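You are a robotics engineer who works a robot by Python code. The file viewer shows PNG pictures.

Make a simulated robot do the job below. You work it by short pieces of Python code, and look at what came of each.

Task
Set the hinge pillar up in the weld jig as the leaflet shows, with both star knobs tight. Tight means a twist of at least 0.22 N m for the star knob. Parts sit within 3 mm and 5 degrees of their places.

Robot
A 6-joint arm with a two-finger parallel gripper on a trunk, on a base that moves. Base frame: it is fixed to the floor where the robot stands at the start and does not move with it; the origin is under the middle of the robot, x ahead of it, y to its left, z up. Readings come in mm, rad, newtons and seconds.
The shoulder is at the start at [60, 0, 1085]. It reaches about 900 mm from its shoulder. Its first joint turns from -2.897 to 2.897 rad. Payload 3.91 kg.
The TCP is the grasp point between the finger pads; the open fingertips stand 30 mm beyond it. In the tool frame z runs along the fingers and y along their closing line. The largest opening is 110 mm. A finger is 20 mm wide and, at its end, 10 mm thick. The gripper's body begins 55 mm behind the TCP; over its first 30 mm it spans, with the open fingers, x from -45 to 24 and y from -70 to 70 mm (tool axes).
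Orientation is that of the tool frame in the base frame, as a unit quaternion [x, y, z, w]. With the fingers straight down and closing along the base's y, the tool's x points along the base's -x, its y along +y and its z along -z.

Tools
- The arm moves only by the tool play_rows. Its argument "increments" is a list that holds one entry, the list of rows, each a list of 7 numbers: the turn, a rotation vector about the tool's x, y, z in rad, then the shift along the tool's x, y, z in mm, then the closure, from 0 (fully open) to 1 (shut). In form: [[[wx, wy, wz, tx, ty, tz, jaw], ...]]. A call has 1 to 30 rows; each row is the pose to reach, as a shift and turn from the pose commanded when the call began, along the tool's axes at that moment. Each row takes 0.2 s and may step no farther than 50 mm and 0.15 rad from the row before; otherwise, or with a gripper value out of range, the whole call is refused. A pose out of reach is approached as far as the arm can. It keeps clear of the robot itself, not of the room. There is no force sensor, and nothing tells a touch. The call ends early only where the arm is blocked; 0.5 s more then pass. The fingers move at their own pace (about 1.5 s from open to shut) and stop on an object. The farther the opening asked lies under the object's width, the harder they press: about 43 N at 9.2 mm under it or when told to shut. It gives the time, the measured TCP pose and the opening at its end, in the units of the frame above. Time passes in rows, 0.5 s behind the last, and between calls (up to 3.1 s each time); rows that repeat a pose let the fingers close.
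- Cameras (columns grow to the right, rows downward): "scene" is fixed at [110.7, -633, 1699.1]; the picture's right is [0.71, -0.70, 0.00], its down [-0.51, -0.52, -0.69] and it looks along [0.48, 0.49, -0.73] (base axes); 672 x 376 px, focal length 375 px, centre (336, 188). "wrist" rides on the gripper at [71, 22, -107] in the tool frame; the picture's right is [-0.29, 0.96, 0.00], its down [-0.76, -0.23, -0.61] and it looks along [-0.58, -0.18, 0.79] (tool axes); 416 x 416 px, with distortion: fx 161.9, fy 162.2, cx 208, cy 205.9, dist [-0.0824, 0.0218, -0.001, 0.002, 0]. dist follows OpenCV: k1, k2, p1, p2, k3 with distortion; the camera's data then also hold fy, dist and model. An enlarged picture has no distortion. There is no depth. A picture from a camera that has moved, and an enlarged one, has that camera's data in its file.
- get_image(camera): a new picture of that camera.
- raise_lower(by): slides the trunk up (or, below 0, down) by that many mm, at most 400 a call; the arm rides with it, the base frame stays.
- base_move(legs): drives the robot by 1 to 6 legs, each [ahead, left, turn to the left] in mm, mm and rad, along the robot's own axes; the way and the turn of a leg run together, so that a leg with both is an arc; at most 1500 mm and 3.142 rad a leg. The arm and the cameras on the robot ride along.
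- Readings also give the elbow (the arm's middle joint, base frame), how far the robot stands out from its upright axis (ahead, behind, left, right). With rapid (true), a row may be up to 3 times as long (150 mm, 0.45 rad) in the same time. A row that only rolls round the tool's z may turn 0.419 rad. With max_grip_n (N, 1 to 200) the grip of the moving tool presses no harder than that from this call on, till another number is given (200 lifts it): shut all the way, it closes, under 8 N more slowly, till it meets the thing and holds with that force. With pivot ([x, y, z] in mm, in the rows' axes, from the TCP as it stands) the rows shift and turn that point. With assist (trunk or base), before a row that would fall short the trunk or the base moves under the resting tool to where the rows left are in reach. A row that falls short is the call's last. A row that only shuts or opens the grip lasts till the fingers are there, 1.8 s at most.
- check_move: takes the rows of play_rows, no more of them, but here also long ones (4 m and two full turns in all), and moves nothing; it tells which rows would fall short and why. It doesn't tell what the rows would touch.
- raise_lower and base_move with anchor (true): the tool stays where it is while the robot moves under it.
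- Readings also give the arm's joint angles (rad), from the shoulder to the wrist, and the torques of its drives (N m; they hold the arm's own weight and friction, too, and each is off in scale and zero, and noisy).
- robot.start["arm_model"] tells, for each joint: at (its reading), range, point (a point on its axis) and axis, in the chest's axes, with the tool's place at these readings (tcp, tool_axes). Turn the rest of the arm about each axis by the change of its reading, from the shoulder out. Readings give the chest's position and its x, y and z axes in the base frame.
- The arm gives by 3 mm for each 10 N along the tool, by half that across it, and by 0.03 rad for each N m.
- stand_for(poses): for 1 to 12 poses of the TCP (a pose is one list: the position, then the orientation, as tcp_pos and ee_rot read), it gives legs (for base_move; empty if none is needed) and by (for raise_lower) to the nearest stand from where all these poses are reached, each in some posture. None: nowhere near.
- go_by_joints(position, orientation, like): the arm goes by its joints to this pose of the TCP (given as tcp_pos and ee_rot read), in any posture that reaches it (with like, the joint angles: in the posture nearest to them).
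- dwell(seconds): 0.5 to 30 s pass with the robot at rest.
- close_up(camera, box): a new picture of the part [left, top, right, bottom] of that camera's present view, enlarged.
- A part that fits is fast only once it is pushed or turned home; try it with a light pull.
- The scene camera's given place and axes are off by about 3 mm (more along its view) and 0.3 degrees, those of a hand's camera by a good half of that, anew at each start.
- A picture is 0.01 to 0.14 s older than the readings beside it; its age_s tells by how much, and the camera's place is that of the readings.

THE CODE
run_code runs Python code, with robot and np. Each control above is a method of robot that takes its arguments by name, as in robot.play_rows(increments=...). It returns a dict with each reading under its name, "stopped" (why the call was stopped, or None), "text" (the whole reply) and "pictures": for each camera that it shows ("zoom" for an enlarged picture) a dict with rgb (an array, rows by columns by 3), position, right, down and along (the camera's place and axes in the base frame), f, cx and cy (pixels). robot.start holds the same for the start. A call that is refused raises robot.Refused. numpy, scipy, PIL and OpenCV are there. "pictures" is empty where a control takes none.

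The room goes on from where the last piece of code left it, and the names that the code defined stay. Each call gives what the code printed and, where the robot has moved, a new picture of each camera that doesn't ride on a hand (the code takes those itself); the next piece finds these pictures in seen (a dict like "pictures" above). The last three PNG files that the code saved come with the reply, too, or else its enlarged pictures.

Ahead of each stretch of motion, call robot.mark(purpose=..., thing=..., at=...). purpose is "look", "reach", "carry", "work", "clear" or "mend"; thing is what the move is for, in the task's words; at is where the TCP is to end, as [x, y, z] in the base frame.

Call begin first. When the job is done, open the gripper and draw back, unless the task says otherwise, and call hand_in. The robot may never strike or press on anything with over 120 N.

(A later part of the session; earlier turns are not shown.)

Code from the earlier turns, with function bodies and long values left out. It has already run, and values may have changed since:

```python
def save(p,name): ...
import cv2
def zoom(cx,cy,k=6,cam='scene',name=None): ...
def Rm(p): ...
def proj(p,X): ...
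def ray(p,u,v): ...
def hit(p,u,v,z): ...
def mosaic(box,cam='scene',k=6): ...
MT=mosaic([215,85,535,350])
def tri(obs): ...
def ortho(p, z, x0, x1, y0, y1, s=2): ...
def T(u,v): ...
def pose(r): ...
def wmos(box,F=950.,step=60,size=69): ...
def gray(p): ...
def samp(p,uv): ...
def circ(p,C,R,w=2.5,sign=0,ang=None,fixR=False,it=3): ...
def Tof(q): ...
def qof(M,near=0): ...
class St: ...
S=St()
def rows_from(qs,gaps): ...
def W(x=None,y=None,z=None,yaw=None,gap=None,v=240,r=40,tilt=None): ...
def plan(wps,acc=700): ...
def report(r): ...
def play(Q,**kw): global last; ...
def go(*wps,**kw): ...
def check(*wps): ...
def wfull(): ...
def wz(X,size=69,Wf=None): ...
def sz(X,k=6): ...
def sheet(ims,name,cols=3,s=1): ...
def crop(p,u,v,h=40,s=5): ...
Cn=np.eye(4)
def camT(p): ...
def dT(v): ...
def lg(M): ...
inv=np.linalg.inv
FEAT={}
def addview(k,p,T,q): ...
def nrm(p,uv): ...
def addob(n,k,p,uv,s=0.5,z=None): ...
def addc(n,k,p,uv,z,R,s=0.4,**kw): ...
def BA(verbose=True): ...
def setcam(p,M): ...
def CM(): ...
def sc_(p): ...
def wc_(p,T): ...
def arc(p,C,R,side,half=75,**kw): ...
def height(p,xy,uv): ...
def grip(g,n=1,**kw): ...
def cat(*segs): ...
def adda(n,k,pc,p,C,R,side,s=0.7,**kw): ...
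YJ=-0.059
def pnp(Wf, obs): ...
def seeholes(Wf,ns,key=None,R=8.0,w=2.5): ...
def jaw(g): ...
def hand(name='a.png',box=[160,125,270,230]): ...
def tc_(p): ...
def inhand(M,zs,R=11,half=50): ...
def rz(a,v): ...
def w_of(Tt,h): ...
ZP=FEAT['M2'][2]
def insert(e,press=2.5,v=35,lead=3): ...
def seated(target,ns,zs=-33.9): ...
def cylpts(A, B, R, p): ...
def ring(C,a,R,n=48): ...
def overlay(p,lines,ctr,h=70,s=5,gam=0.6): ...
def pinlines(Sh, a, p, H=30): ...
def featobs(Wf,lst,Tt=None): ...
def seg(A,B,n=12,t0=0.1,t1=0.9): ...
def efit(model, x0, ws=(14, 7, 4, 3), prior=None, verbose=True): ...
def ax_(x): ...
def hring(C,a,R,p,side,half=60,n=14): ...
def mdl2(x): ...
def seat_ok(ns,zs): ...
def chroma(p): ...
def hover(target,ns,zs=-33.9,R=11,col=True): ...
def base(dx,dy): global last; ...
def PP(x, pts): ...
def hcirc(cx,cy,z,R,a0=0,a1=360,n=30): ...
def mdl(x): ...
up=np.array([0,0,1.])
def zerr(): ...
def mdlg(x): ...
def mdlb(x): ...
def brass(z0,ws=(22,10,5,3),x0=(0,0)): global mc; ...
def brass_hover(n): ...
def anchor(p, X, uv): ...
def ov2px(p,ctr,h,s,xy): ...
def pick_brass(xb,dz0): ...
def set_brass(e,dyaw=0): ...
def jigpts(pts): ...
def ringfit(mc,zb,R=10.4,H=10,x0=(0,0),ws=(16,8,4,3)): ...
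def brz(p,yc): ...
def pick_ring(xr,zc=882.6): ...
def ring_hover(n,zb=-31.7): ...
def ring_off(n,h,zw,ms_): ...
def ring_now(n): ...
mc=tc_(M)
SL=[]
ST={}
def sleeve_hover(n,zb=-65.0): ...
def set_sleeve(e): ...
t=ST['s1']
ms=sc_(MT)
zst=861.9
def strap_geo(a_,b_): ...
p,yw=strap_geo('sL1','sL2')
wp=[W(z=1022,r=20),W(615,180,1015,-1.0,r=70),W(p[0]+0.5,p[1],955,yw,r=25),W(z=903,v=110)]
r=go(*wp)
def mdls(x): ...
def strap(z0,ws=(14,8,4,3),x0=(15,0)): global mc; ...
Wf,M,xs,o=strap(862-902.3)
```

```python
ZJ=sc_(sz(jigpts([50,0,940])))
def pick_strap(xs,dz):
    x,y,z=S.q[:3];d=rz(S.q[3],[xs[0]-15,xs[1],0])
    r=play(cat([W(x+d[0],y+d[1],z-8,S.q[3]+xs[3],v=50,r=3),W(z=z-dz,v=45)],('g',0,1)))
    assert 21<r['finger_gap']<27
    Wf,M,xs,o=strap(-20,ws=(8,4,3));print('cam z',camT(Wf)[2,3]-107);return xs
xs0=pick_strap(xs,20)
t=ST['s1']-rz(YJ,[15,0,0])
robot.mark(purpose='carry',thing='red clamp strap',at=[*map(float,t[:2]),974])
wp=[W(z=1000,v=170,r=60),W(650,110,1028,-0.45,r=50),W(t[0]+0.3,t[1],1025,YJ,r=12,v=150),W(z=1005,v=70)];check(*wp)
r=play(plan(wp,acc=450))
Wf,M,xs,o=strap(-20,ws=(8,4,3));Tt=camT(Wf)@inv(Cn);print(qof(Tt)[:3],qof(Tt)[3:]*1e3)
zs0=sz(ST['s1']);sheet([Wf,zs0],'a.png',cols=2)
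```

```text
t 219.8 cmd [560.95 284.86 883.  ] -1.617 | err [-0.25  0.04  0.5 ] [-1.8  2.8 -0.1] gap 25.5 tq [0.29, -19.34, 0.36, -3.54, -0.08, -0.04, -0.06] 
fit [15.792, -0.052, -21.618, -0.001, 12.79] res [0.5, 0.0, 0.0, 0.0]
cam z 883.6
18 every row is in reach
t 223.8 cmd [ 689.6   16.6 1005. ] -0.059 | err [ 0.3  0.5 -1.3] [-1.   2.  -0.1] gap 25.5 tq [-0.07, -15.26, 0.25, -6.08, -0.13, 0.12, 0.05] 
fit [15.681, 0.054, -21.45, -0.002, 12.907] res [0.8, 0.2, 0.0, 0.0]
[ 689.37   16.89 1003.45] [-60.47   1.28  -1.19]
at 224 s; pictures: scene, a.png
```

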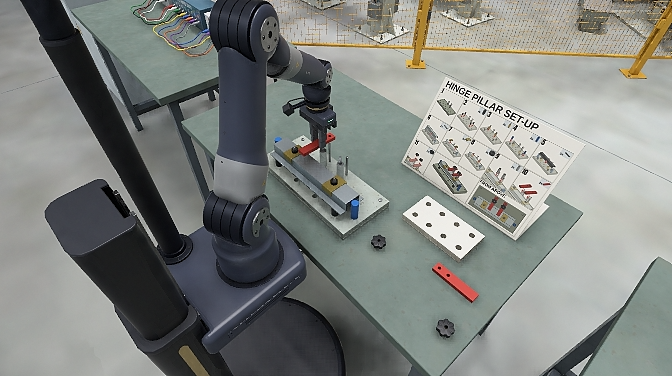

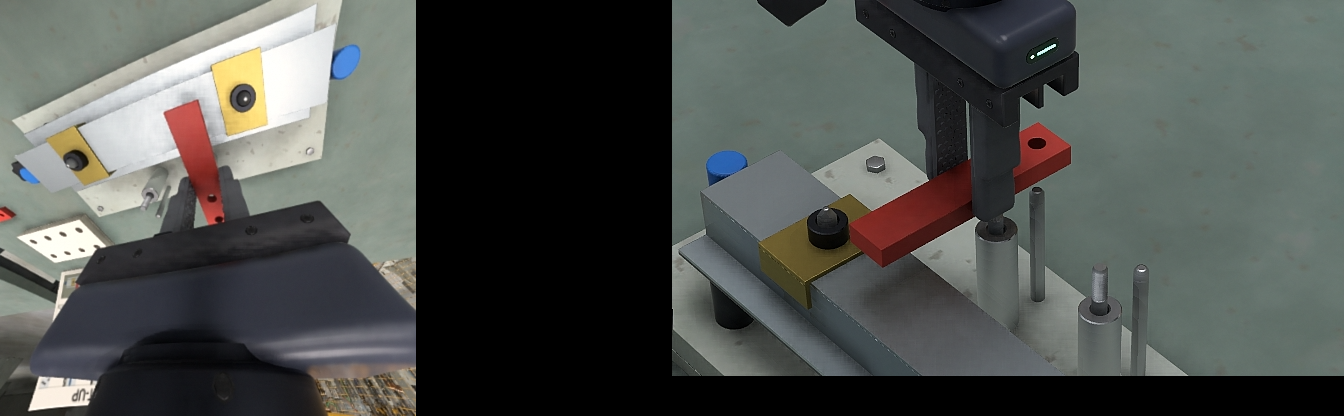

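```python
ms=sc_(MT)
PC={n:hit(ms,*uv,ZP) for n,uv in dict(bl=(531,301),br=(1046.5,697.3),fl=(266,441),fr=(770,896)).items()}
def mpl(x):
    c=[jigpts([x[i],x[j],ZP]) for i,j in ((0,2),(1,2),(1,3),(0,3))];return [(ms,seg(c[1],c[2],14,0.03,0.2)),(ms,seg(c[1],c[2],14,0.7,0.97)),(ms,seg(c[0],c[1])),(ms,seg(c[2],c[3])),(ms,seg(c[3],c[0]))]
PL=efit(mpl,[-66,117,204,-204],ws=(10,5,3))
def locate(Wf,other,side):
    T0=camT(Wf)@inv(Cn);P=ST['s'+other];G=ST['g'+other]
    z1=wz(P-[0,0,10],Wf=Wf);cb=jigpts([PL[1],PL[2] if side>0 else PL[3],ZP]);z2=wz(cb,Wf=Wf);cb2=jigpts([PL[1],PL[3] if side>0 else PL[2],ZP]);z3=wz(cb2,Wf=Wf)
    def m(x):
        Tt=T0.copy();Tt[:3,3]+=x;o=[];a=wc_(z1,Tt)
        o+=[(a,seg(A,B)) for A,B in cylpts(G-[0,0,3],G-[0,0,14],4,a)]+[(a,hring(G-[0,0,.2],up,2.7,a,'far',50,8))]
        for z,c,s in ((z2,cb,side),(z3,cb2,-side)):
            b=wc_(z,Tt);o+=[(b,seg(c,c+rz(-.05913,[-40,0,0]))),(b,seg(c,c+rz(-.05913,[0,-35*s,0])))]
        return o
    x=efit(m,[0,0,0],ws=(9,5,3),prior=np.ones(3));Tt=T0.copy();Tt[:3,3]+=x;o=m(x)
    ims=[overlay(o[0][0],[L for _,L in o[:3]]+[ring(P,up,3.1)],P-[0,0,5],100,1.5),overlay(o[3][0],[L for _,L in o[3:5]],cb,150,1),overlay(o[5][0],[L for _,L in o[5:]],cb2,100,1.5)]
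    return Tt,ims
def strap_off(n,other,side,xs,Wf):
    Tt,ims=locate(Wf,other,side);print('tcp',Tt[:3,3])
    h1=w_of(Tt,xs[:3]);h2=w_of(Tt,PP(xs,[28,0,0]));print('wrist stud',h1-ST['s'+n],'guide',h2-ST['g'+n])
    p=sc_(sz(ST['s'+n]))
    def m(x): return [(p,PP(x,hcirc(28,0,0,4.65))),(p,PP(x,seg([-80,-12.75,0],[-35,-12.75,0]))),(p,PP(x,seg([-80,12.75,0],[-50,12.75,0]))),(p,PP(x,seg([8,-12.75,0],[38,-12.75,0])))]
    x=efit(m,[*h1,YJ],ws=(6,3,2),prior=np.array([5,5,.01,.05]));print('scene stud',x[:3]-ST['s'+n],'guide',PP(x,[28,0,0])-ST['g'+n],x[3]-YJ)
    sheet(ims+[overlay(p,[L for _,L in m(x)],h1-[15,0,0],125,1.2)],'a.png',cols=4)
strap_off('1','2',1,xs,Wf)
```

```text
fit [-64.889, 117.666, 204.496, -204.819] res [0.1, -0.1, -0.0, -0.1, -0.1]
fit [-0.256, 0.312, 0.814] res [-0.0, -0.6, -0.8, 0.1, -0.2, 0.2, 0.6]
tcp [ 689.11   17.2  1004.26]
wrist stud [ 0.52  0.62 13.83] guide [ 0.51  0.52 30.46]
fit [704.937, 16.025, 982.83, -0.062] res [-0.0, 0.2, -0.2, 0.2]
scene stud [ 0.66  0.31 13.83] guide [ 0.66  0.23 30.43] -0.0028741028545929068
at 224 s; pictures: a.png
```

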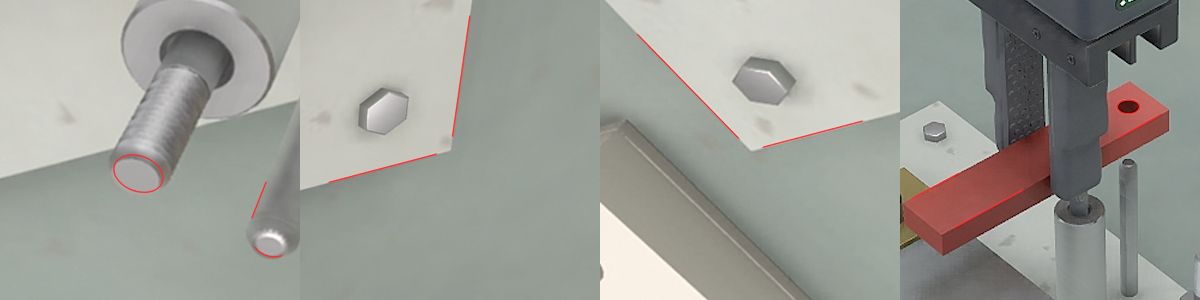

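```python
def set_strap(e,dyaw=0):
    x,y,z=S.q[:3]
    r=go(W(x-e[0],y-e[1],z-1.0,S.q[3]+dyaw,v=15,r=0.5),W(z=z-(e[2]-11.7)-6,v=25))
    assert zerr()<2.2
    r=go(W(z=z-(969+e[2]-953.7)-1.5,v=35))
set_strap([0.55,0.45,13.8],0.002)
Wf,M,xs,o=strap(-21.5,ws=(8,4,3));sheet([o,sz(ST['s1'])],'a.png',cols=2,s=0.8)
```

```text
t 224.5 cmd [689.05  16.15 996.9 ] -0.057 | err [-0.35 -0.45 -0.9 ] [-3.   2.  -0.1] gap 25.5 tq [0.37, -16.15, 0.3, -5.61, -0.07, -0.01, -0.04] 
t 225.6 cmd [689.05  16.15 974.4 ] -0.057 | err [-0.85  1.75  1.4 ] [-3.   1.9 -2.1] gap 25.5 tq [-0.18, -14.47, 0.36, -4.2, -0.2, -0.08, 0.05] 
fit [15.69, -0.029, -21.6, -0.001, 12.814] res [0.4, -0.1, -0.0, -1.1]
at 226 s; pictures: scene, a.png
```

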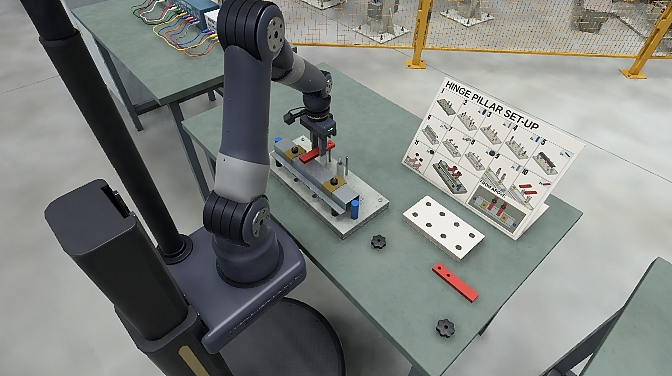

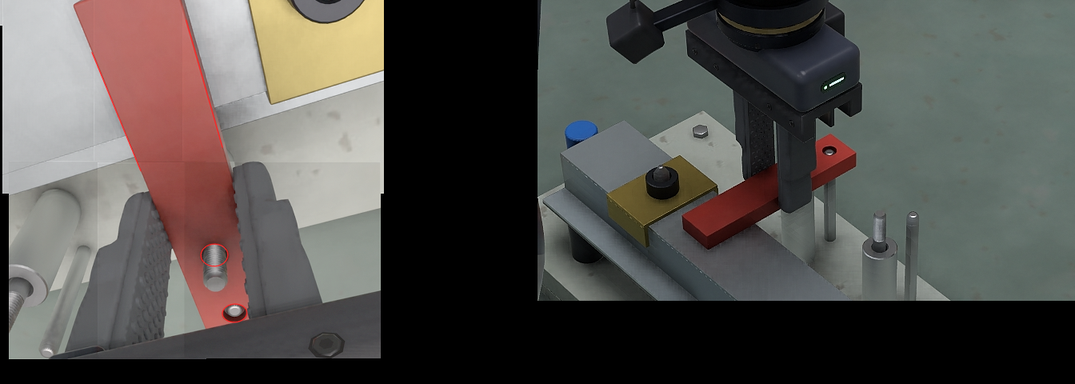

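```python
robot.mark(purpose='clear',thing='red clamp strap',at=[689,16,1015])
r=grip(42)
p,yw=strap_geo('sR1','sR2');print(p,yw)
robot.mark(purpose='reach',thing='red clamp strap',at=[*map(float,p[:2]),882])
wp=[W(z=1022,r=20),W(675,-240,1015,0.75,r=90),W(p[0]+0.8,p[1],955,yw,r=25),W(z=903,v=110)];check(*wp);r=go(*wp)
Wf,M,xs,o=strap(862-902.3);sheet([o],'a.png',cols=1,s=0.6)
```

```text
t 226.4 cmd [689.05  16.15 974.4 ] -0.057 | err [-0.95  0.45 -1.1 ] [-3.   1.9 -2.1] gap 42.6 tq [0.34, -14.45, 0.14, -4.88, -0.1, 0.07, -0.03] 
[ 661.61 -503.31  861.57] 1.5120616437752714
17 every row is in reach
t 230.8 cmd [ 662.41 -503.31  903.  ] 1.512 | err [-1.81  1.41 -1.3 ] [-2.1  1.4 -1.5] gap 42.6 tq [-0.05, -21.3, 0.25, -4.45, -0.17, -0.03, 0.05] 
fit [14.585, 1.087, -41.121, 0.003, 12.781] res [0.2, 0.2, -0.0, -0.1]
at 231 s; pictures: scene, a.png
```

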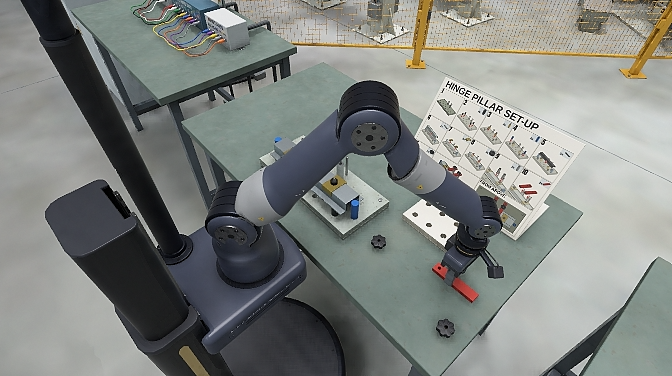

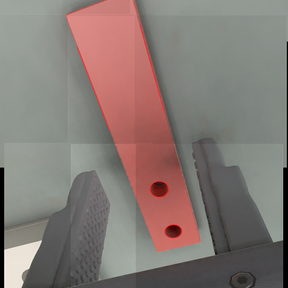

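```python
xs0=pick_strap(xs,20)
t=ST['s2']-rz(YJ,[15.6,0,0])
robot.mark(purpose='carry',thing='red clamp strap',at=[*map(float,t[:2]),975])
wp=[W(z=1000,v=170,r=60),W(678,-220,1028,0.45,r=60),W(t[0]+0.3,t[1]-0.4,1025,YJ,r=12,v=150),W(z=1005.5,v=70)]
r=play(plan(wp,acc=450))
Wf,M,xs,o=strap(-21.3,ws=(8,4,3))
def locate(Wf,other,side):
    T0=camT(Wf)@inv(Cn);P=ST['s'+other]
    z1=wz(P,Wf=Wf);cb=jigpts([PL[1],PL[2] if side>0 else PL[3],ZP]);z2=wz(cb,Wf=Wf);cf=jigpts([PL[0],PL[2] if side>0 else PL[3],ZP]);z3=wz(cf,Wf=Wf)
    def m(x):
        Tt=T0.copy();Tt[:3,3]+=x;o=[];a=wc_(z1,Tt)
        o+=[(a,seg(A,B)) for A,B in cylpts(P-[0,0,2],P-[0,0,12],4.05,a)]+[(a,hring(P-[0,0,.9],up,4,a,'far',50,8))]
        for z,c,s in ((z2,cb,-1),(z3,cf,1)):
            b=wc_(z,Tt);o+=[(b,seg(c,c+rz(-.05913,[30*s,0,0]))),(b,seg(c,c+rz(-.05913,[0,-30*side,0])))]
        return o
    x=efit(m,[0,0,0],ws=(9,5,3),prior=np.ones(3));Tt=T0.copy();Tt[:3,3]+=x;o=m(x)
    ims=[overlay(o[0][0],[L for _,L in o[:3]],P-[0,0,5],100,1.5),overlay(o[3][0],[L for _,L in o[3:5]],cb,150,1),overlay(o[5][0],[L for _,L in o[5:]],cf,150,1)]
    return Tt,ims
strap_off('2','1',-1,xs,Wf)
```

```text
t 232.5 cmd [ 661.3  -503.66  883.  ] 1.515 | err [-1.2   0.76  0.3 ] [-4.8  1.4 -1.5] gap 25.5 tq [0.21, -20.01, 0.3, -3.86, -0.14, 0.12, -0.01] 
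fit [14.888, 0.044, -21.462, 0.003, 12.831] res [0.3, 0.3, -0.0, -0.0]
cam z 883.5
t 237.4 cmd [ 684.27  -63.62 1005.5 ] -0.059 | err [ 0.33 -0.88 -0.3 ] [ 1.  -1.9  2.1] gap 25.5 tq [0.39, -13.54, 0.25, -5.66, -0.06, 0.03, -0.02] 
fit [14.746, 0.082, -21.226, 0.001, 12.919] res [0.9, 0.2, 0.0, -0.1]
fit [1.142, 0.383, 1.187] res [0.3, -2.4, -0.1, -0.4, -0.2, 0.0, 0.0]
tcp [ 683.89  -64.08 1005.42]
wrist stud [-0.98 -0.79 15.16] guide [-0.97 -0.75 31.7 ]
fit [698.613, -64.916, 984.16, -0.058] res [-0.2, 0.2, -0.2, 0.1]
scene stud [-0.93 -0.77 15.16] guide [-0.93 -0.75 31.76] 0.0006408858713989329
at 237 s; pictures: scene, a.png
```

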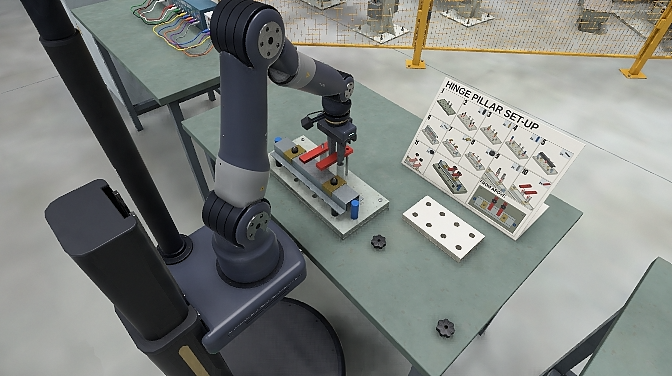

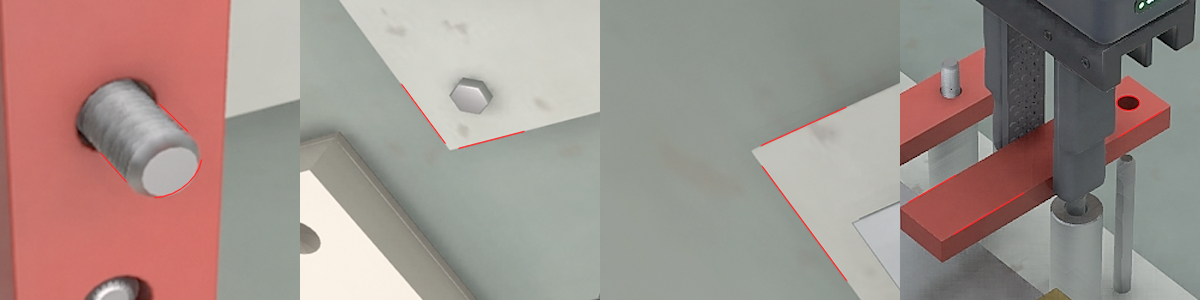

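```python
set_strap([-0.95,-0.77,15.15])
ms=sc_(MT);KN=[]
ims=[]
for uv in (T(184,382),T(586,902)):
    C,R,e=circ(ms,hit(ms,*uv,869.2),4.5,sign=1,w=1.5);print(C,R,e);KN.append(C)
    o=ortho(ms,869.2,C[0]-30,C[0]+30,C[1]-30,C[1]+30,7);o=(255*(o/255.)**0.6).astype(np.uint8)
    for r_ in (18,22): cv2.circle(o,(210,210),r_*7,(255,0,0),1)
    ims.append(o)
Wf=wfull();ims.append((255*(wz(KN[0],Wf=Wf,size=50)['rgb']/255.)**0.6).astype(np.uint8))
sheet(ims,'a.png')
```

```text
t 238.3 cmd [685.22 -62.85 996.05] -0.059 | err [-0.42 -0.65 -0.25] [ 1.  -1.9  2.1] gap 25.5 tq [0.14, -14.18, 0.16, -5.32, -0.11, 0.0, -0.01] 
t 239.4 cmd [685.22 -62.85 973.55] -0.059 | err [-0.32 -0.15  1.75] [ 1.  -1.9  2.1] gap 25.5 tq [0.73, -12.75, 0.24, -4.2, -0.08, -0.15, -0.03] 
[ 614.38 -297.63  869.2 ] 4.318951106936735 0.05298686348541226
[ 541.27 -560.85  869.2 ] 4.331975348865313 0.04586191916289106
at 239 s; pictures: scene, a.png
```

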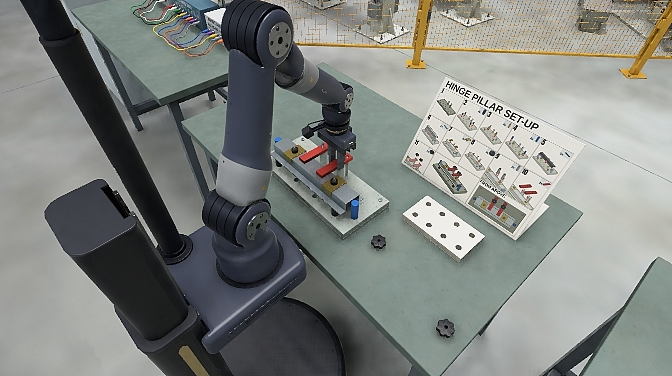

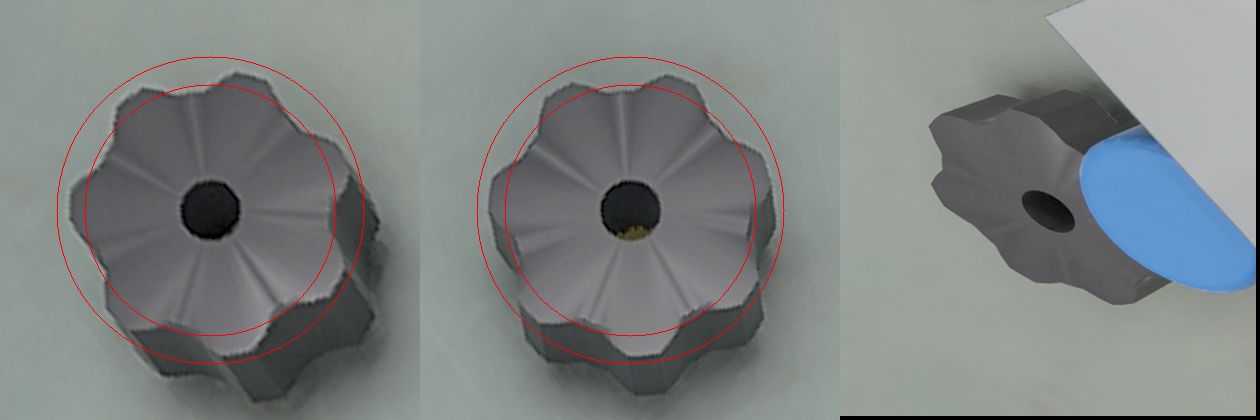

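```python
robot.mark(purpose='clear',thing='red clamp strap',at=[685,-63,1015])
r=grip(44)
p=KN[0]
robot.mark(purpose='reach',thing='star knob',at=[*map(float,p[:2]),887])
wp=[W(z=1022,r=20),W(655,-200,1012,0.85,gap=56,r=70),W(p[0]+0.8,p[1]-0.5,960,np.radians(99.7),r=25),W(z=909,v=110)];check(*wp);r=go(*wp)
Wf,M=hand('a.png',[150,115,275,235]);mc=tc_(M)
Tt=camT(Wf)@inv(Cn);zw=wc_(M,Tt);C,R,e=circ(zw,p,4.35,sign=1,w=2.5);print(C-p,R,e)
print(tri([(zw,*proj(zw,C)[0]),(ms,*proj(ms,p)[0])]))
hk,R,e=circ(mc,[0,0,-39.3],4.35,sign=1,w=2.5);print(hk,R,e)
o=ortho(mc,hk[2],-32,32,-32,32,7);sheet([(255*(o/255.)**0.6).astype(np.uint8),overlay(mc,[],hk,224,1)],'a.png',cols=2)
```

```text
t 239.9 cmd [685.22 -62.85 973.55] -0.059 | err [ 0.38  0.25 -1.45] [ 1.  -1.9  2.1] gap 44.5 tq [-0.1, -13.48, 0.17, -4.78, -0.18, 0.1, 0.03] 
18 every row is in reach
t 243.9 cmd [ 615.18 -298.13  909.  ] 1.74 | err [-1.28 -0.37 -2.3 ] [-2.3  0.8  7.2] gap 55.3 tq [-0.41, -14.58, 0.19, -3.37, -0.23, 0.0, 0.04] 
[ 1.05 -0.54  0.  ] 4.320332654439583 0.0006806723671108905
(array([ 615.59, -296.93,  867.09]), array([0.15, 0.15]))
[  0.6    0.06 -39.3 ] 4.352376269636426 0.0012918981899354698
at 244 s; pictures: scene, a.png
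```

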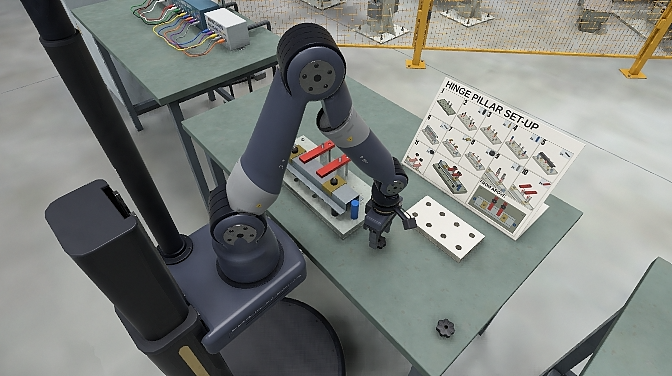

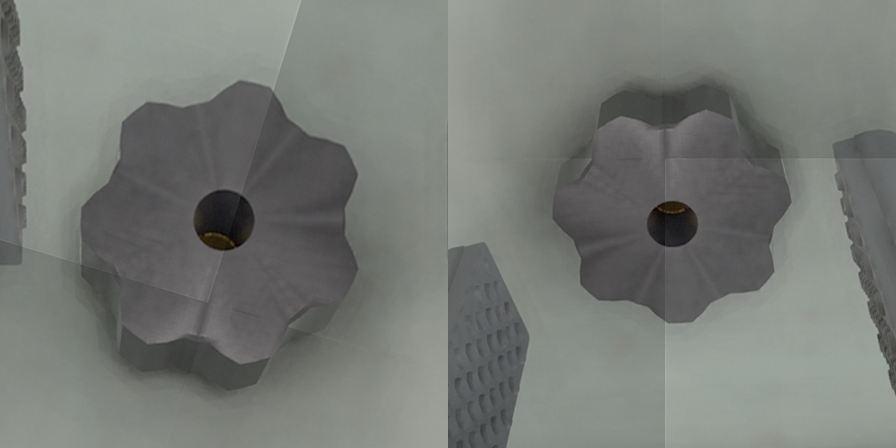

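```python
def pick_knob(hk,dz,dyaw=0):
    x,y,z=S.q[:3];d=rz(S.q[3],[hk[0],hk[1],0])
    r=play(cat([W(x+d[0],y+d[1],z-8,S.q[3]+dyaw,v=50,r=3),W(z=z-dz,v=45)],('g',0,1)),max_grip_n=200)
    assert 34<r['finger_gap']<42
    Wf,M=hand('a.png',[150,125,275,235]);mc=tc_(M);hk,R,e=circ(mc,[0,0,-18.5],4.35,sign=1,w=2.5);print(hk,R,e,'cam z',camT(Wf)[2,3]-107);return hk
hk=pick_knob(hk+[0,0.6,0],21)
Y0=3.22
t=ST['s1']-rz(Y0,[hk[0],hk[1],0])
robot.mark(purpose='carry',thing='star knob',at=[*map(float,t[:2]),1003])
wp=[W(z=1000,v=170,r=60),W(665,-130,1035,2.65,r=60),W(t[0]+0.3,t[1]-0.3,1030,Y0,r=12,v=150),W(z=1010,v=70)];check(*wp)
r=play(plan(wp,acc=450));print(r['joint angles'])
Wf,M=hand('a.png',[150,115,275,235]);zs0=sz(ST['s1']);sheet([Wf,zs0],'a.png',cols=2)
```

```text
t 245.6 cmd [ 614.42 -297.65  888.  ] 1.74 | err [-0.22 -0.35 -0.4 ] [-2.3  0.8  7.2] gap 36.5 tq [0.04, -14.27, 0.38, -2.89, -0.17, 0.02, 0.01] 
[  0.19  -0.01 -18.5 ] 4.374429039284774 0.0026536527726048753 cam z 886.7
18 every row is in reach
t 249.6 cmd [ 704.76   15.42 1010.  ] 3.22 | err [-1.56 -0.12 -1.  ] [ 1.6 -0.2  4. ] gap 36.5 tq [0.3, -14.95, 0.34, -4.95, -0.14, -0.1, 0.05] 
[-0.363, 0.482, 0.0, 1.66, 0.002, 1.002, -2.859]
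at 250 s; pictures: scene, a.png
```

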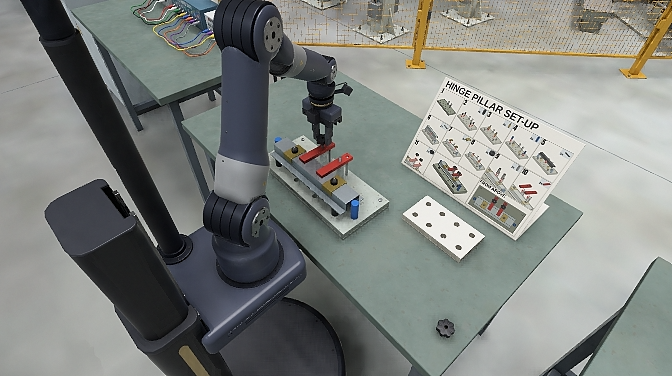

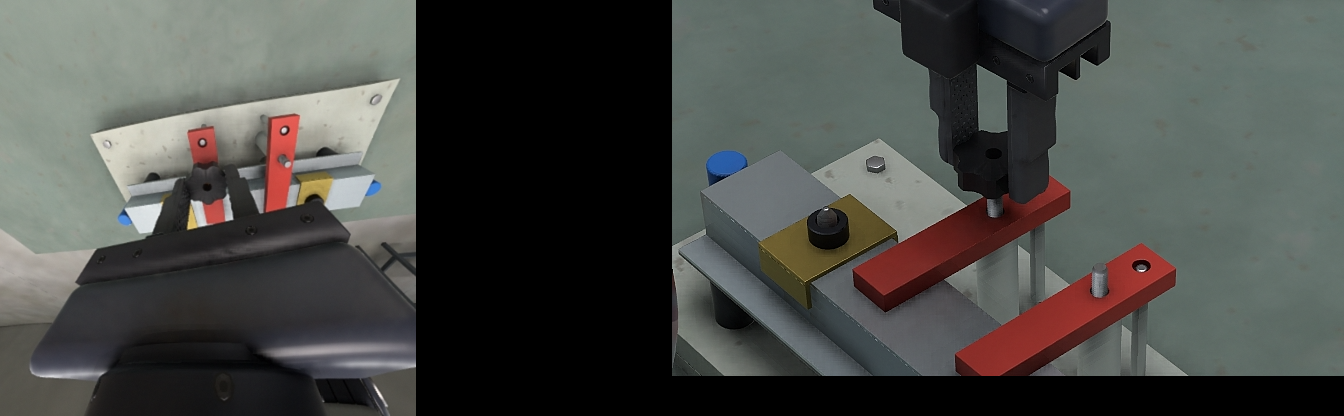

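```python
def locate2(Wf):
    T0=camT(Wf)@inv(Cn);zs=[wz(ST[g],Wf=Wf) for g in ('g1','g2')];cs=[jigpts([PL[1],PL[2],ZP]),jigpts([PL[1],PL[3],ZP])];zc=[wz(c,Wf=Wf) for c in cs]
    def m(x):
        Tt=T0.copy();Tt[:3,3]+=x[:3];o=[]
        for z,g in zip(zs,('g1','g2')): o.append((wc_(z,Tt),ring(ST[g],up,x[3],24)))
        for z,c,s in zip(zc,cs,(1,-1)):
            b=wc_(z,Tt);o+=[(b,seg(c,c+rz(-.05913,[-30,0,0]))),(b,seg(c,c+rz(-.05913,[0,-40*s,0])))]
        return o
    x=efit(lambda x:m(x)[2:],[0,0,0,2.2],ws=(10,5,3),prior=np.array([1,1,1,.1]))
    x=efit(m,x,ws=(4,2,2),prior=np.array([1,1,1,.5]));Tt=T0.copy();Tt[:3,3]+=x[:3];o=m(x)
    return Tt,[overlay(o[0][0],[o[0][1]],ST['g1'],50,3),overlay(o[1][0],[o[1][1]],ST['g2'],50,3)]
def knob_off(n,Wf,M):
    Tt,ims=locate2(Wf);mc=tc_(M);hk,R,e=circ(mc,[0,0,-18.5],4.35,sign=1,w=2.5);h=w_of(Tt,hk);print('tcp',Tt[:3,3],'hand',hk,R,'wrist',h-ST[n])
    p=sc_(sz(ST[n]));C,R,e=circ(p,h,4.35,sign=1,w=2,fixR=True);zw=wc_(M,Tt);X,res=tri([(zw,*proj(zw,h)[0]),(p,*proj(p,C)[0])]);print('scene',C-ST[n],e,'tri',X-ST[n],res)
    sheet(ims+[overlay(p,[ring(C,up,4.35),ring(ST[n],up,4)],h-[0,0,10],60,2.5,gam=0.45)],'a.png');return X-ST[n]
ek=knob_off('s1',Wf,M)
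```

```text
fit [-0.435, -1.736, -0.088, 2.2] res [0.0, -0.4, -0.0, -0.3]
fit [-0.38, -1.609, -0.051, 1.972] res [0.4, 2.1, 0.5, -0.6, 0.4, -0.1]
tcp [ 703.62   14.82 1010.16] hand [  0.23  -0.01 -18.5 ] 4.367190973166273 wrist [-0.91 -0.88 22.66]
scene [-0.05  0.07 22.66] 0.10573205311597933 tri [-0.62 -0.81 23.37] [0.19 0.19]
at 250 s; pictures: a.png
```

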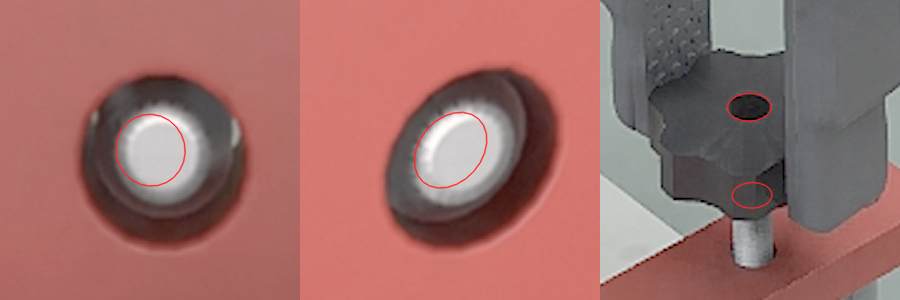

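```python
x,y,z=S.q[:3]
r=go(W(x+0.7,y+0.4,z-2.5,v=20,r=1),W(z=z-8.5,v=20))
def knob_state(n,show=True):
    Wf,M=hand('a.png',[150,125,275,235]);Tt,ims=locate2(Wf);mc=tc_(M);hk,R,e=circ(mc,[0,0,-18.5],4.35,sign=1,w=2.5);h=w_of(Tt,hk)
    p=sc_(sz(ST[n]));print('hand',hk,round(R,2),'top',h-ST[n])
    sheet([overlay(mc,[],hk,150,1,gam=.5),overlay(p,[ring(h,up,4.35)],h-[0,0,10],60,2.5,gam=0.45)],'a.png',cols=2);return h
h=knob_state('s1')
```

```text
t 250.6 cmd [ 705.46   15.82 1001.5 ] 3.22 | err [-0.16 -0.92 -1.9 ] [-0.4 -0.2  4. ] gap 36.5 tq [0.34, -14.6, 0.3, -5.05, -0.14, -0.1, -0.02] 
fit [-0.733, -0.401, -0.512, 2.2] res [0.0, 2.8, -0.0, 0.1]
fit [-0.312, -1.434, 0.711, 2.131] res [-0.1, 0.2, -0.2, 1.2, None, 2.2]
hand [  0.24  -0.   -18.5 ] 4.36 top [-0.24  0.48 12.6 ]
at 251 s; pictures: scene, a.png
```

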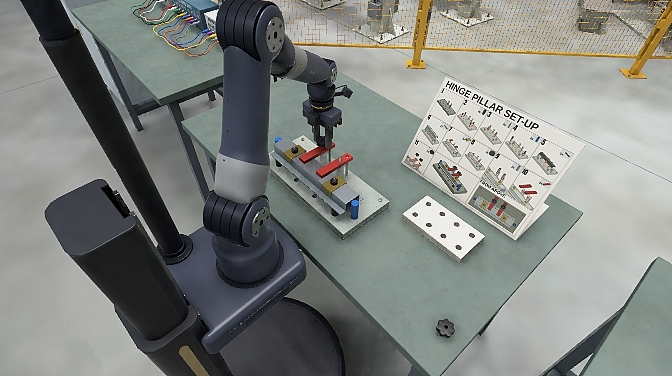

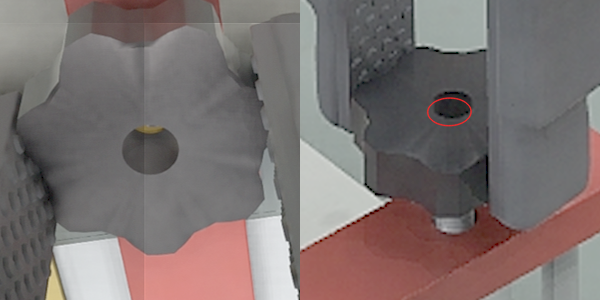

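```python
def knob_z(n,z0,show=True):
    p=sc_(sz(ST[n]));P=ST[n]
    def m(x): return [(p,ring(np.r_[P[:2]+x[1]*np.array([0.74,-0.67]),x[0]],up,4.35,24))]
    best=None
    for zz in np.arange(z0-3,z0+3.01,0.25):
        C=np.r_[P[:2],zz];a=samp(p,proj(p,ring(C,up,3.4,24))).mean();b=samp(p,proj(p,ring(C,up,5.3,24))).mean()
        if best is None or b-a>best[0]: best=(b-a,zz)
    x=efit(m,[best[1],0],ws=(2,1.5,1),verbose=False);print('knob top z',round(x[0],2),'side',round(x[1],2),'contrast',round(float(best[0]),1))
    o=overlay(p,[m(x)[0][1]],np.r_[P[:2],x[0]-8],60,2.5,gam=0.45)
    if show: sheet([o],'a.png',cols=1)
    return x[0],o
knob_z('s1',983)
r=go(W(z=S.q[2]-4.5,v=15));knob_z('s1',980)
```

```text
knob top z 983.55 side 0.14 contrast 13.7
t 251.3 cmd [705.46  15.82 997.  ] 3.22 | err [-1.16 -0.52 -1.  ] [-2.4 -4.1  1.8] gap 36.5 tq [-0.04, -16.47, 0.2, -5.85, 0.31, -0.34, -0.11] 
knob top z 978.29 side 0.02 contrast 14.2
at 251 s; pictures: scene, a.png
```

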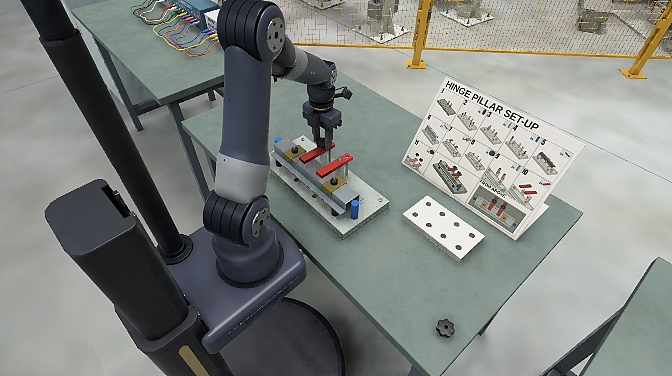

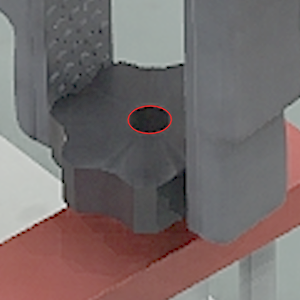

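```python
def roll(dyaw,dz=0,gap=None,step=0.41):
    n=int(np.ceil(abs(dyaw)/step+0.8));w=np.ones(n)
    if n>2: w[0]=w[-1]=0.6
    s=np.cumsum(w)/w.sum();Q=np.tile(np.r_[S.q,S.gap if gap is None else gap],(n,1));Q[:,3]+=dyaw*s;Q[:,2]+=dz*s;return Q
robot.mark(purpose='work',thing='star knob',at=[705.4,15.8,995])
try: r=play(roll(-5.75,-1.6),max_grip_n=14)
except robot.Refused as ex:
    print('refused',ex);r=play(roll(-5.75),max_grip_n=14)
print(r['joint angles']);knob_z('s1',977)
```

```text
t 254.7 cmd [705.46  15.82 995.4 ] -2.53 | err [-2.16 -0.12 -0.2 ] [-4.2  0.6 -1.9] gap 36.5 tq [-0.48, -16.0, 0.12, -5.1, -0.12, -0.06, 0.06] 
[-0.363, 0.508, 0.0, 1.674, 0.002, 0.958, 2.896]
knob top z 977.15 side -0.02 contrast 16.0
at 255 s; pictures: scene, a.png
```

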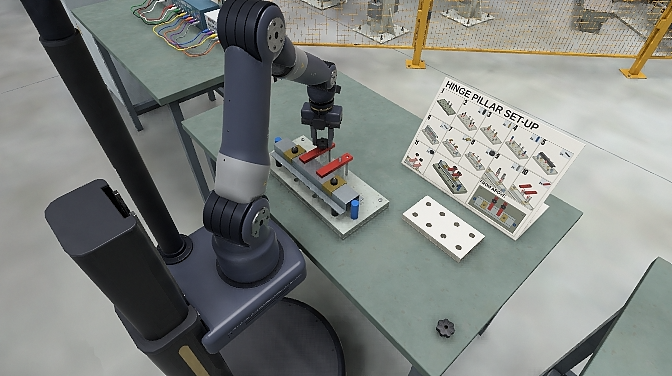

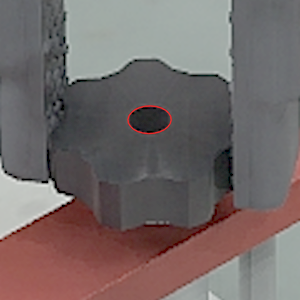

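```python
STK=13*np.pi/7
def stroke(turn=STK,back=STK,dz0=0):
    q0,g0=S.q.copy(),S.gap;parts=[np.array([np.r_[S.q,49]])];S.gap=49
    Q=roll(back,dz0);parts.append(Q);S.q=Q[-1,:6].copy();parts.append(np.array([np.r_[S.q,0]]))
    S.q,S.gap=q0,g0
    play(np.concatenate(parts),max_grip_n=14)
    return play(roll(-turn,-1.25*turn/2/np.pi))
ims=[]
for i in range(2):
    r=stroke();z,o=knob_z('s1',976-1.16*i,False);ims.append(o)
    if abs(r['joint torques'][6])>0.18: break
sheet(ims,'a.png',cols=2)
```

```text
t 260.2 cmd [705.46  15.82 995.4 ] 3.304 | err [-1.76 -0.12 -0.5 ] [-0.7 -2.  -0.2] gap 37.3 tq [-0.22, -15.21, 0.27, -5.41, -0.18, 0.08, 0.03] 
t 263.9 cmd [705.46  15.82 994.24] -2.53 | err [-1.56  1.28 -0.44] [-6.7 -0.6  1.9] gap 37.2 tq [-0.2, -15.34, 0.25, -5.59, -0.14, 0.07, -0.01] 
knob top z 975.96 side 0.01 contrast 15.2
t 269.4 cmd [705.46  15.82 994.24] 3.304 | err [-0.96  0.58 -0.04] [1.3 2.  0.2] gap 37.2 tq [0.25, -14.5, 0.32, -4.25, 0.02, -0.04, -0.04] 
t 273.0 cmd [705.46  15.82 993.08] -2.53 | err [-0.76  1.08 -0.08] [-2.2  2.5 -1.3] gap 37.2 tq [1.38, -14.1, 0.34, -5.15, -0.51, -0.16, 0.05] 
knob top z 974.74 side 0.02 contrast 13.6
at 273 s; pictures: scene, a.png
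```

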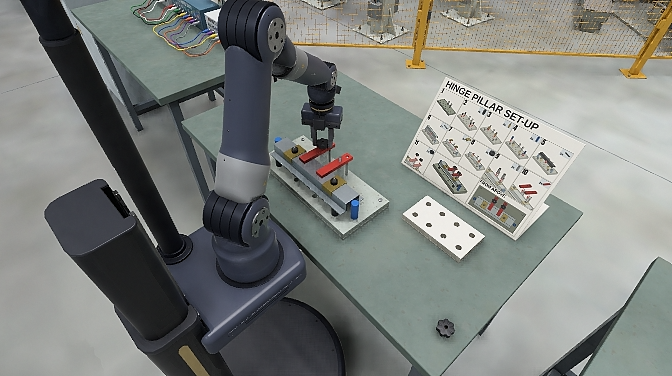

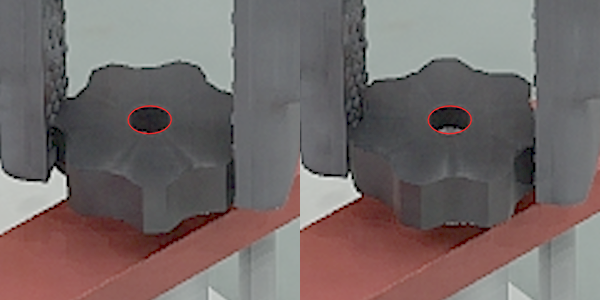

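```python
def regrip(back=STK,F=14):
    q0,g0=S.q.copy(),S.gap;parts=[np.array([np.r_[S.q,49]])];S.gap=49
    Q=roll(back);parts.append(Q);S.q=Q[-1,:6].copy();parts.append(np.array([np.r_[S.q,0]]));S.q,S.gap=q0,g0
    return play(np.concatenate(parts),max_grip_n=F)
def turn_parts(total,n,lim=0.15):
    for i in range(n):
        r=play(roll(-total/n,-1.25*total/n/2/np.pi))
        if abs(r['joint torques'][6])>lim: return True
    return False
regrip();done=turn_parts(STK,3);print(done)
if abs(S.q[3]+2.53)<0.1: knob_z('s1',973.6)
else: save(sz(ST['s1']),'a.png')
```

```text
t 278.5 cmd [705.46  15.82 993.08] 3.304 | err [-1.16 -1.22 -0.68] [ 1.3 -2.  -0.2] gap 37.2 tq [-0.64, -14.54, 0.15, -5.46, -0.05, -0.44, 0.1] 
t 280.0 cmd [705.46  15.82 992.69] 1.36 | err [-1.16 -1.42 -0.69] [-4.2 -1.3  1.6] gap 37.2 tq [-0.7, -15.47, 0.29, -6.23, 0.04, -0.45, 0.03] 
t 281.6 cmd [705.46  15.82 992.3 ] -0.585 | err [-1.86 -0.52 -0.5 ] [-1.3 -0.8  4.4] gap 37.2 tq [0.8, -14.44, 0.23, -6.39, -0.08, -0.62, 0.06] 
t 283.2 cmd [705.46  15.82 991.92] -2.53 | err [-1.76 -0.62 -0.52] [2.2 5.1 3.7] gap 37.2 tq [1.56, -15.13, 0.42, -6.0, -0.57, -0.12, 0.04] 
False
knob top z 973.62 side 0.02 contrast 8.9
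at 283 s; pictures: scene, a.png
```

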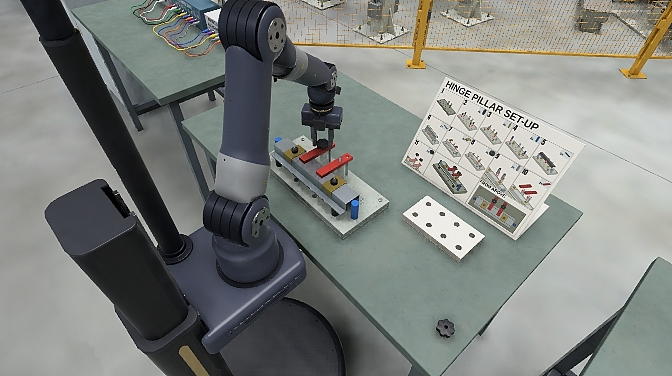

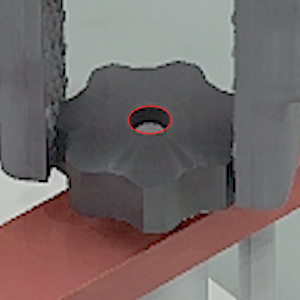

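```python
regrip();done=turn_parts(STK,3);print(done)
if abs(S.q[3]+2.53)<0.1: knob_z('s1',972.5)
else: save(sz(ST['s1']),'a.png')
```

```text
t 288.6 cmd [705.46  15.82 991.92] 3.304 | err [ 0.14 -0.22 -1.12] [-0.7 -1.8 -2.2] gap 36.8 tq [-0.23, -15.0, 0.24, -5.46, -0.27, 0.19, -0.02] 
t 290.4 cmd [705.46  15.82 991.53] 1.36 | err [-0.16 -0.72 -0.83] [-7.  -2.8  0.3] gap 36.8 tq [-0.66, -15.63, 0.24, -6.22, 0.15, -0.4, 0.12] 
t 291.9 cmd [705.46  15.82 991.14] -0.585 | err [ 0.44 -0.22  0.06] [ 3.1  1.3 -2.5] gap 36.8 tq [0.31, -16.14, 0.2, -5.33, 0.16, 0.35, 0.1] 
t 293.5 cmd [705.46  15.82 990.76] -2.53 | err [ 0.34 -0.02 -0.86] [8.5 1.3 2.5] gap 37.5 tq [0.39, -15.42, 0.27, -4.91, 0.14, 0.07, 0.35] 
True
knob top z 975.28 side 0.29 contrast 7.5
at 294 s; pictures: scene, a.png
```

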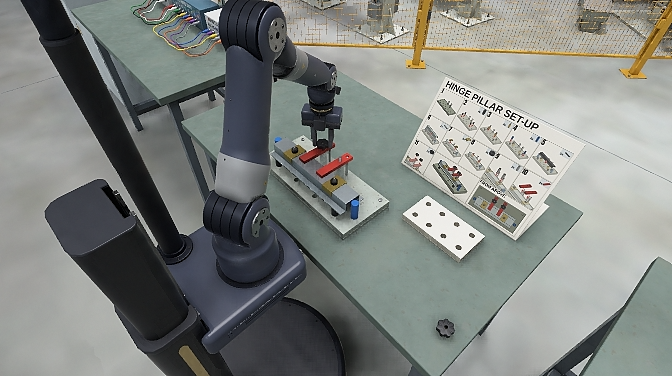

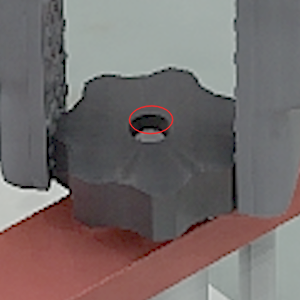

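```python
print([robot.get_image(camera='wrist').get('joint torques') for i in range(3)])
def lobes(n):
    Wf,M=hand('b.png',[150,125,275,235]);mc=tc_(M);hk,R,e=circ(mc,[0,0,-17.8],4.35,sign=1,w=1.5)
    o=ortho(mc,-17.8,-26,26,-26,26,6);return (255*(o/255.)**0.55).astype(np.uint8)
o1=lobes('s1')
r=play(np.concatenate([np.array([np.r_[S.q,0]]*3),roll(-0.08,step=0.05)]),max_grip_n=26);print(r['joint angles'])
o2=lobes('s1');sheet([o1,o2],'a.png',cols=2);import os;os.remove('b.png')
```

```text
[None, None, None]
t 295.0 cmd [705.46  15.82 990.76] -2.61 | err [ 0.34  0.08 -0.96] [17.  -1.1  3.8] gap 37.1 tq [0.34, -13.73, 0.24, -4.6, 0.22, 0.19, 0.45] 
[-0.365, 0.52, 0.0, 1.672, -0.002, 0.953, 2.957]
at 295 s; pictures: scene, a.png
```

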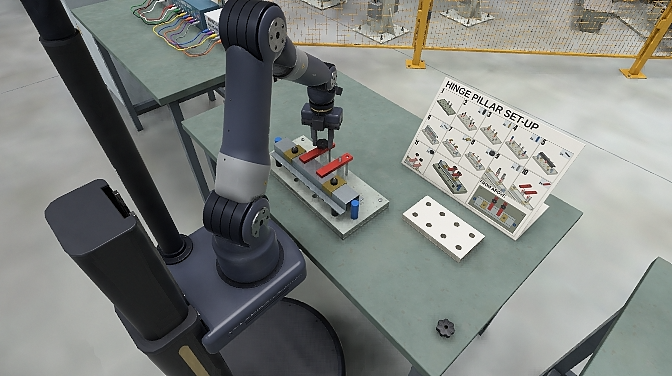

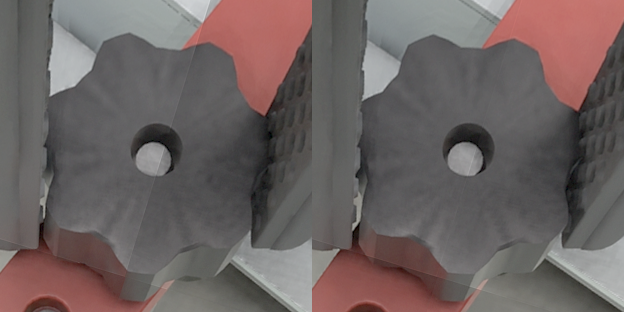

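```python
robot.mark(purpose='clear',thing='star knob',at=[705,16,1030])
r=grip(52,max_grip_n=200)
p=KN[1]
robot.mark(purpose='reach',thing='star knob',at=[*map(float,p[:2]),887])
wp=[W(z=1032,r=15),W(655,-200,1025,-1.45,gap=56,r=80),W(p[0]+0.8,p[1]-0.3,950,np.radians(17.05),r=22),W(z=909,v=110)];check(*wp);r=go(*wp)
Wf,M=hand('a.png',[150,115,275,235]);mc=tc_(M)
hk,R,e=circ(mc,[0,0,-39.8],4.35,sign=1,w=2.5);print(hk,R,e,camT(Wf)[2,3]-107)
o=ortho(mc,hk[2],-32,32,-32,32,5);sheet([(255*(o/255.)**0.6).astype(np.uint8),sz(ST['s1']-[0,30,0])],'a.png',cols=2,s=0.8)
```

```text
t 295.5 cmd [705.46  15.82 990.76] -2.61 | err [-0.06 -0.12 -0.66] [0.6 3.9 1.1] gap 52.0 tq [0.12, -15.22, 0.38, -5.23, -0.17, 0.03, 0.04] 
26 every row is in reach
t 301.9 cmd [ 542.07 -561.15  909.  ] 0.298 | err [-0.97 -0.75 -1.6 ] [1.5 5.6 2.9] gap 55.3 tq [-0.13, -20.02, 0.21, -4.18, -0.13, 0.08, 0.05] 
[ -0.48  -0.19 -39.8 ] 4.377390053721849 0.005517795291031469 908.4
at 302 s; pictures: scene, a.png
```

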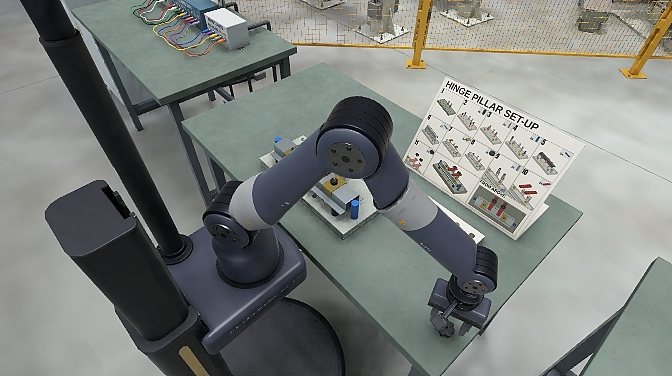

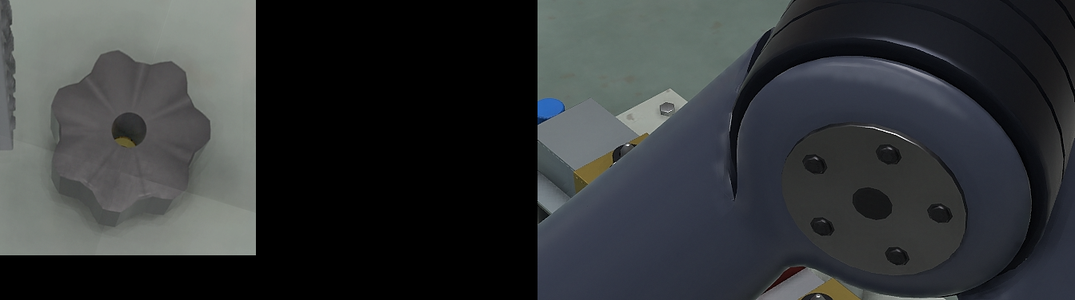

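```python
hk=pick_knob(hk,21)
Y0=3.10
t=ST['s2']-rz(Y0,[hk[0],hk[1],0])
robot.mark(purpose='carry',thing='star knob',at=[*map(float,t[:2]),996])
wp=[W(z=975,v=170,r=55),W(655,-210,1035,2.3,r=70),W(t[0]+0.9,t[1]+0.1,1030,Y0,r=12,v=170),W(z=1009,v=70)];check(*wp)
r=play(plan(wp,acc=450));print(r['joint angles'])
Wf,M=hand('a.png',[150,115,275,235]);ek=knob_off('s2',Wf,M)
```

```text
t 303.6 cmd [ 541.66 -561.47  888.  ] 0.298 | err [ 0.14 -0.43 -0.6 ] [ 1.5  2.3 -1.7] gap 35.8 tq [0.24, -19.02, 0.14, -4.59, -0.13, 0.0, 0.0] 
[  0.8  -0.  -18.5] 4.358731656520005 0.006059267218715192 cam z 885.8
27 every row is in reach
t 310.1 cmd [ 701.24  -64.08 1009.  ] 3.1 | err [-0.24  0.38 -0.3 ] [-0.4 -2.   0. ] gap 35.8 tq [0.22, -14.18, 0.17, -5.01, -0.16, -0.07, 0.02] 
[-0.173, 0.429, 0.0, 1.742, -0.002, 0.97, -2.929]
fit [-0.991, -0.798, 1.25, 2.2] res [-0.0, -0.2, 0.0, -0.1]
fit [-0.942, -0.713, 1.318, 2.308] res [0.6, -0.8, 0.4, -0.4, 0.2, 0.0]
tcp [ 700.48  -64.3  1008.84] hand [  0.81  -0.04 -18.5 ] 4.333966076625692 wrist [ 0.13 -0.12 21.34]
scene [ 0.98  0.57 21.34] 0.0528160742447481 tri [ 0.43 -0.13 22.01] [0.14 0.14]
at 310 s; pictures: scene, a.png
```

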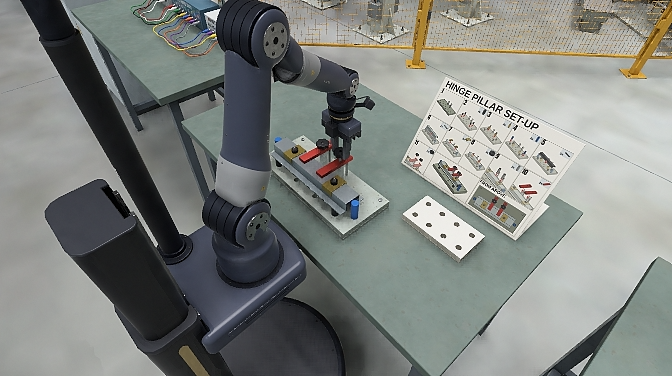

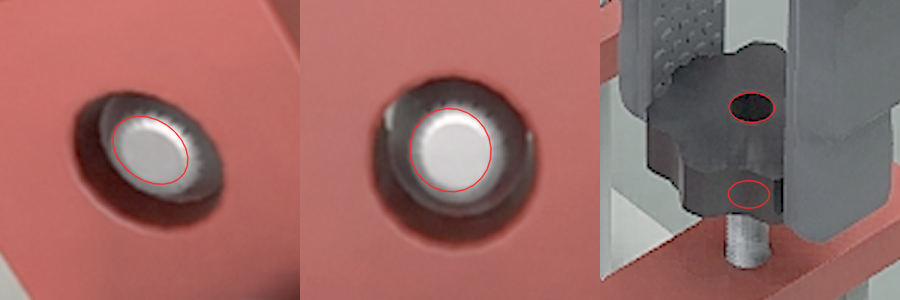

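```python
x,y,z=S.q[:3]
r=go(W(x-0.3,y+0.1,z-2.5,v=20,r=1),W(z=z-12.2,v=18));z1,o1=knob_z('s2',978.5,False)
assert z1<980
AX=S.q[:2]+rz(S.q[3],[0.8,0,0])[:2];print(AX)
robot.mark(purpose='work',thing='star knob',at=[*map(float,AX),991])
Q=roll(-STK,-1.6)
for q in Q: q[:2]=AX-rz(q[3],[0.8,0,0])[:2]
r=play(Q,max_grip_n=14);print(r['joint angles']);z2,o2=knob_z('s2',977.2,False);sheet([o1,o2],'a.png',cols=2)
```

```text
t 311.2 cmd [700.94 -63.98 996.8 ] 3.1 | err [ 0.36 -1.12 -0.7 ] [-0.4 -4.   2.1] gap 35.8 tq [0.02, -14.23, 0.33, -5.95, 0.0, -0.53, 0.0] 
knob top z 978.36 side 0.03 contrast 15.3
[700.14 -63.95]
t 314.8 cmd [700.88 -63.63 995.2 ] -2.734 | err [-0.08 -0.27 -0.8 ] [ 3.7 -2.  -0.4] gap 36.4 tq [0.21, -12.56, 0.22, -4.33, -0.11, 0.19, 0.06] 
[-0.173, 0.454, 0.0, 1.759, -0.002, 0.929, 2.908]
knob top z 977.17 side 0.01 contrast 17.2
at 315 s; pictures: scene, a.png
```

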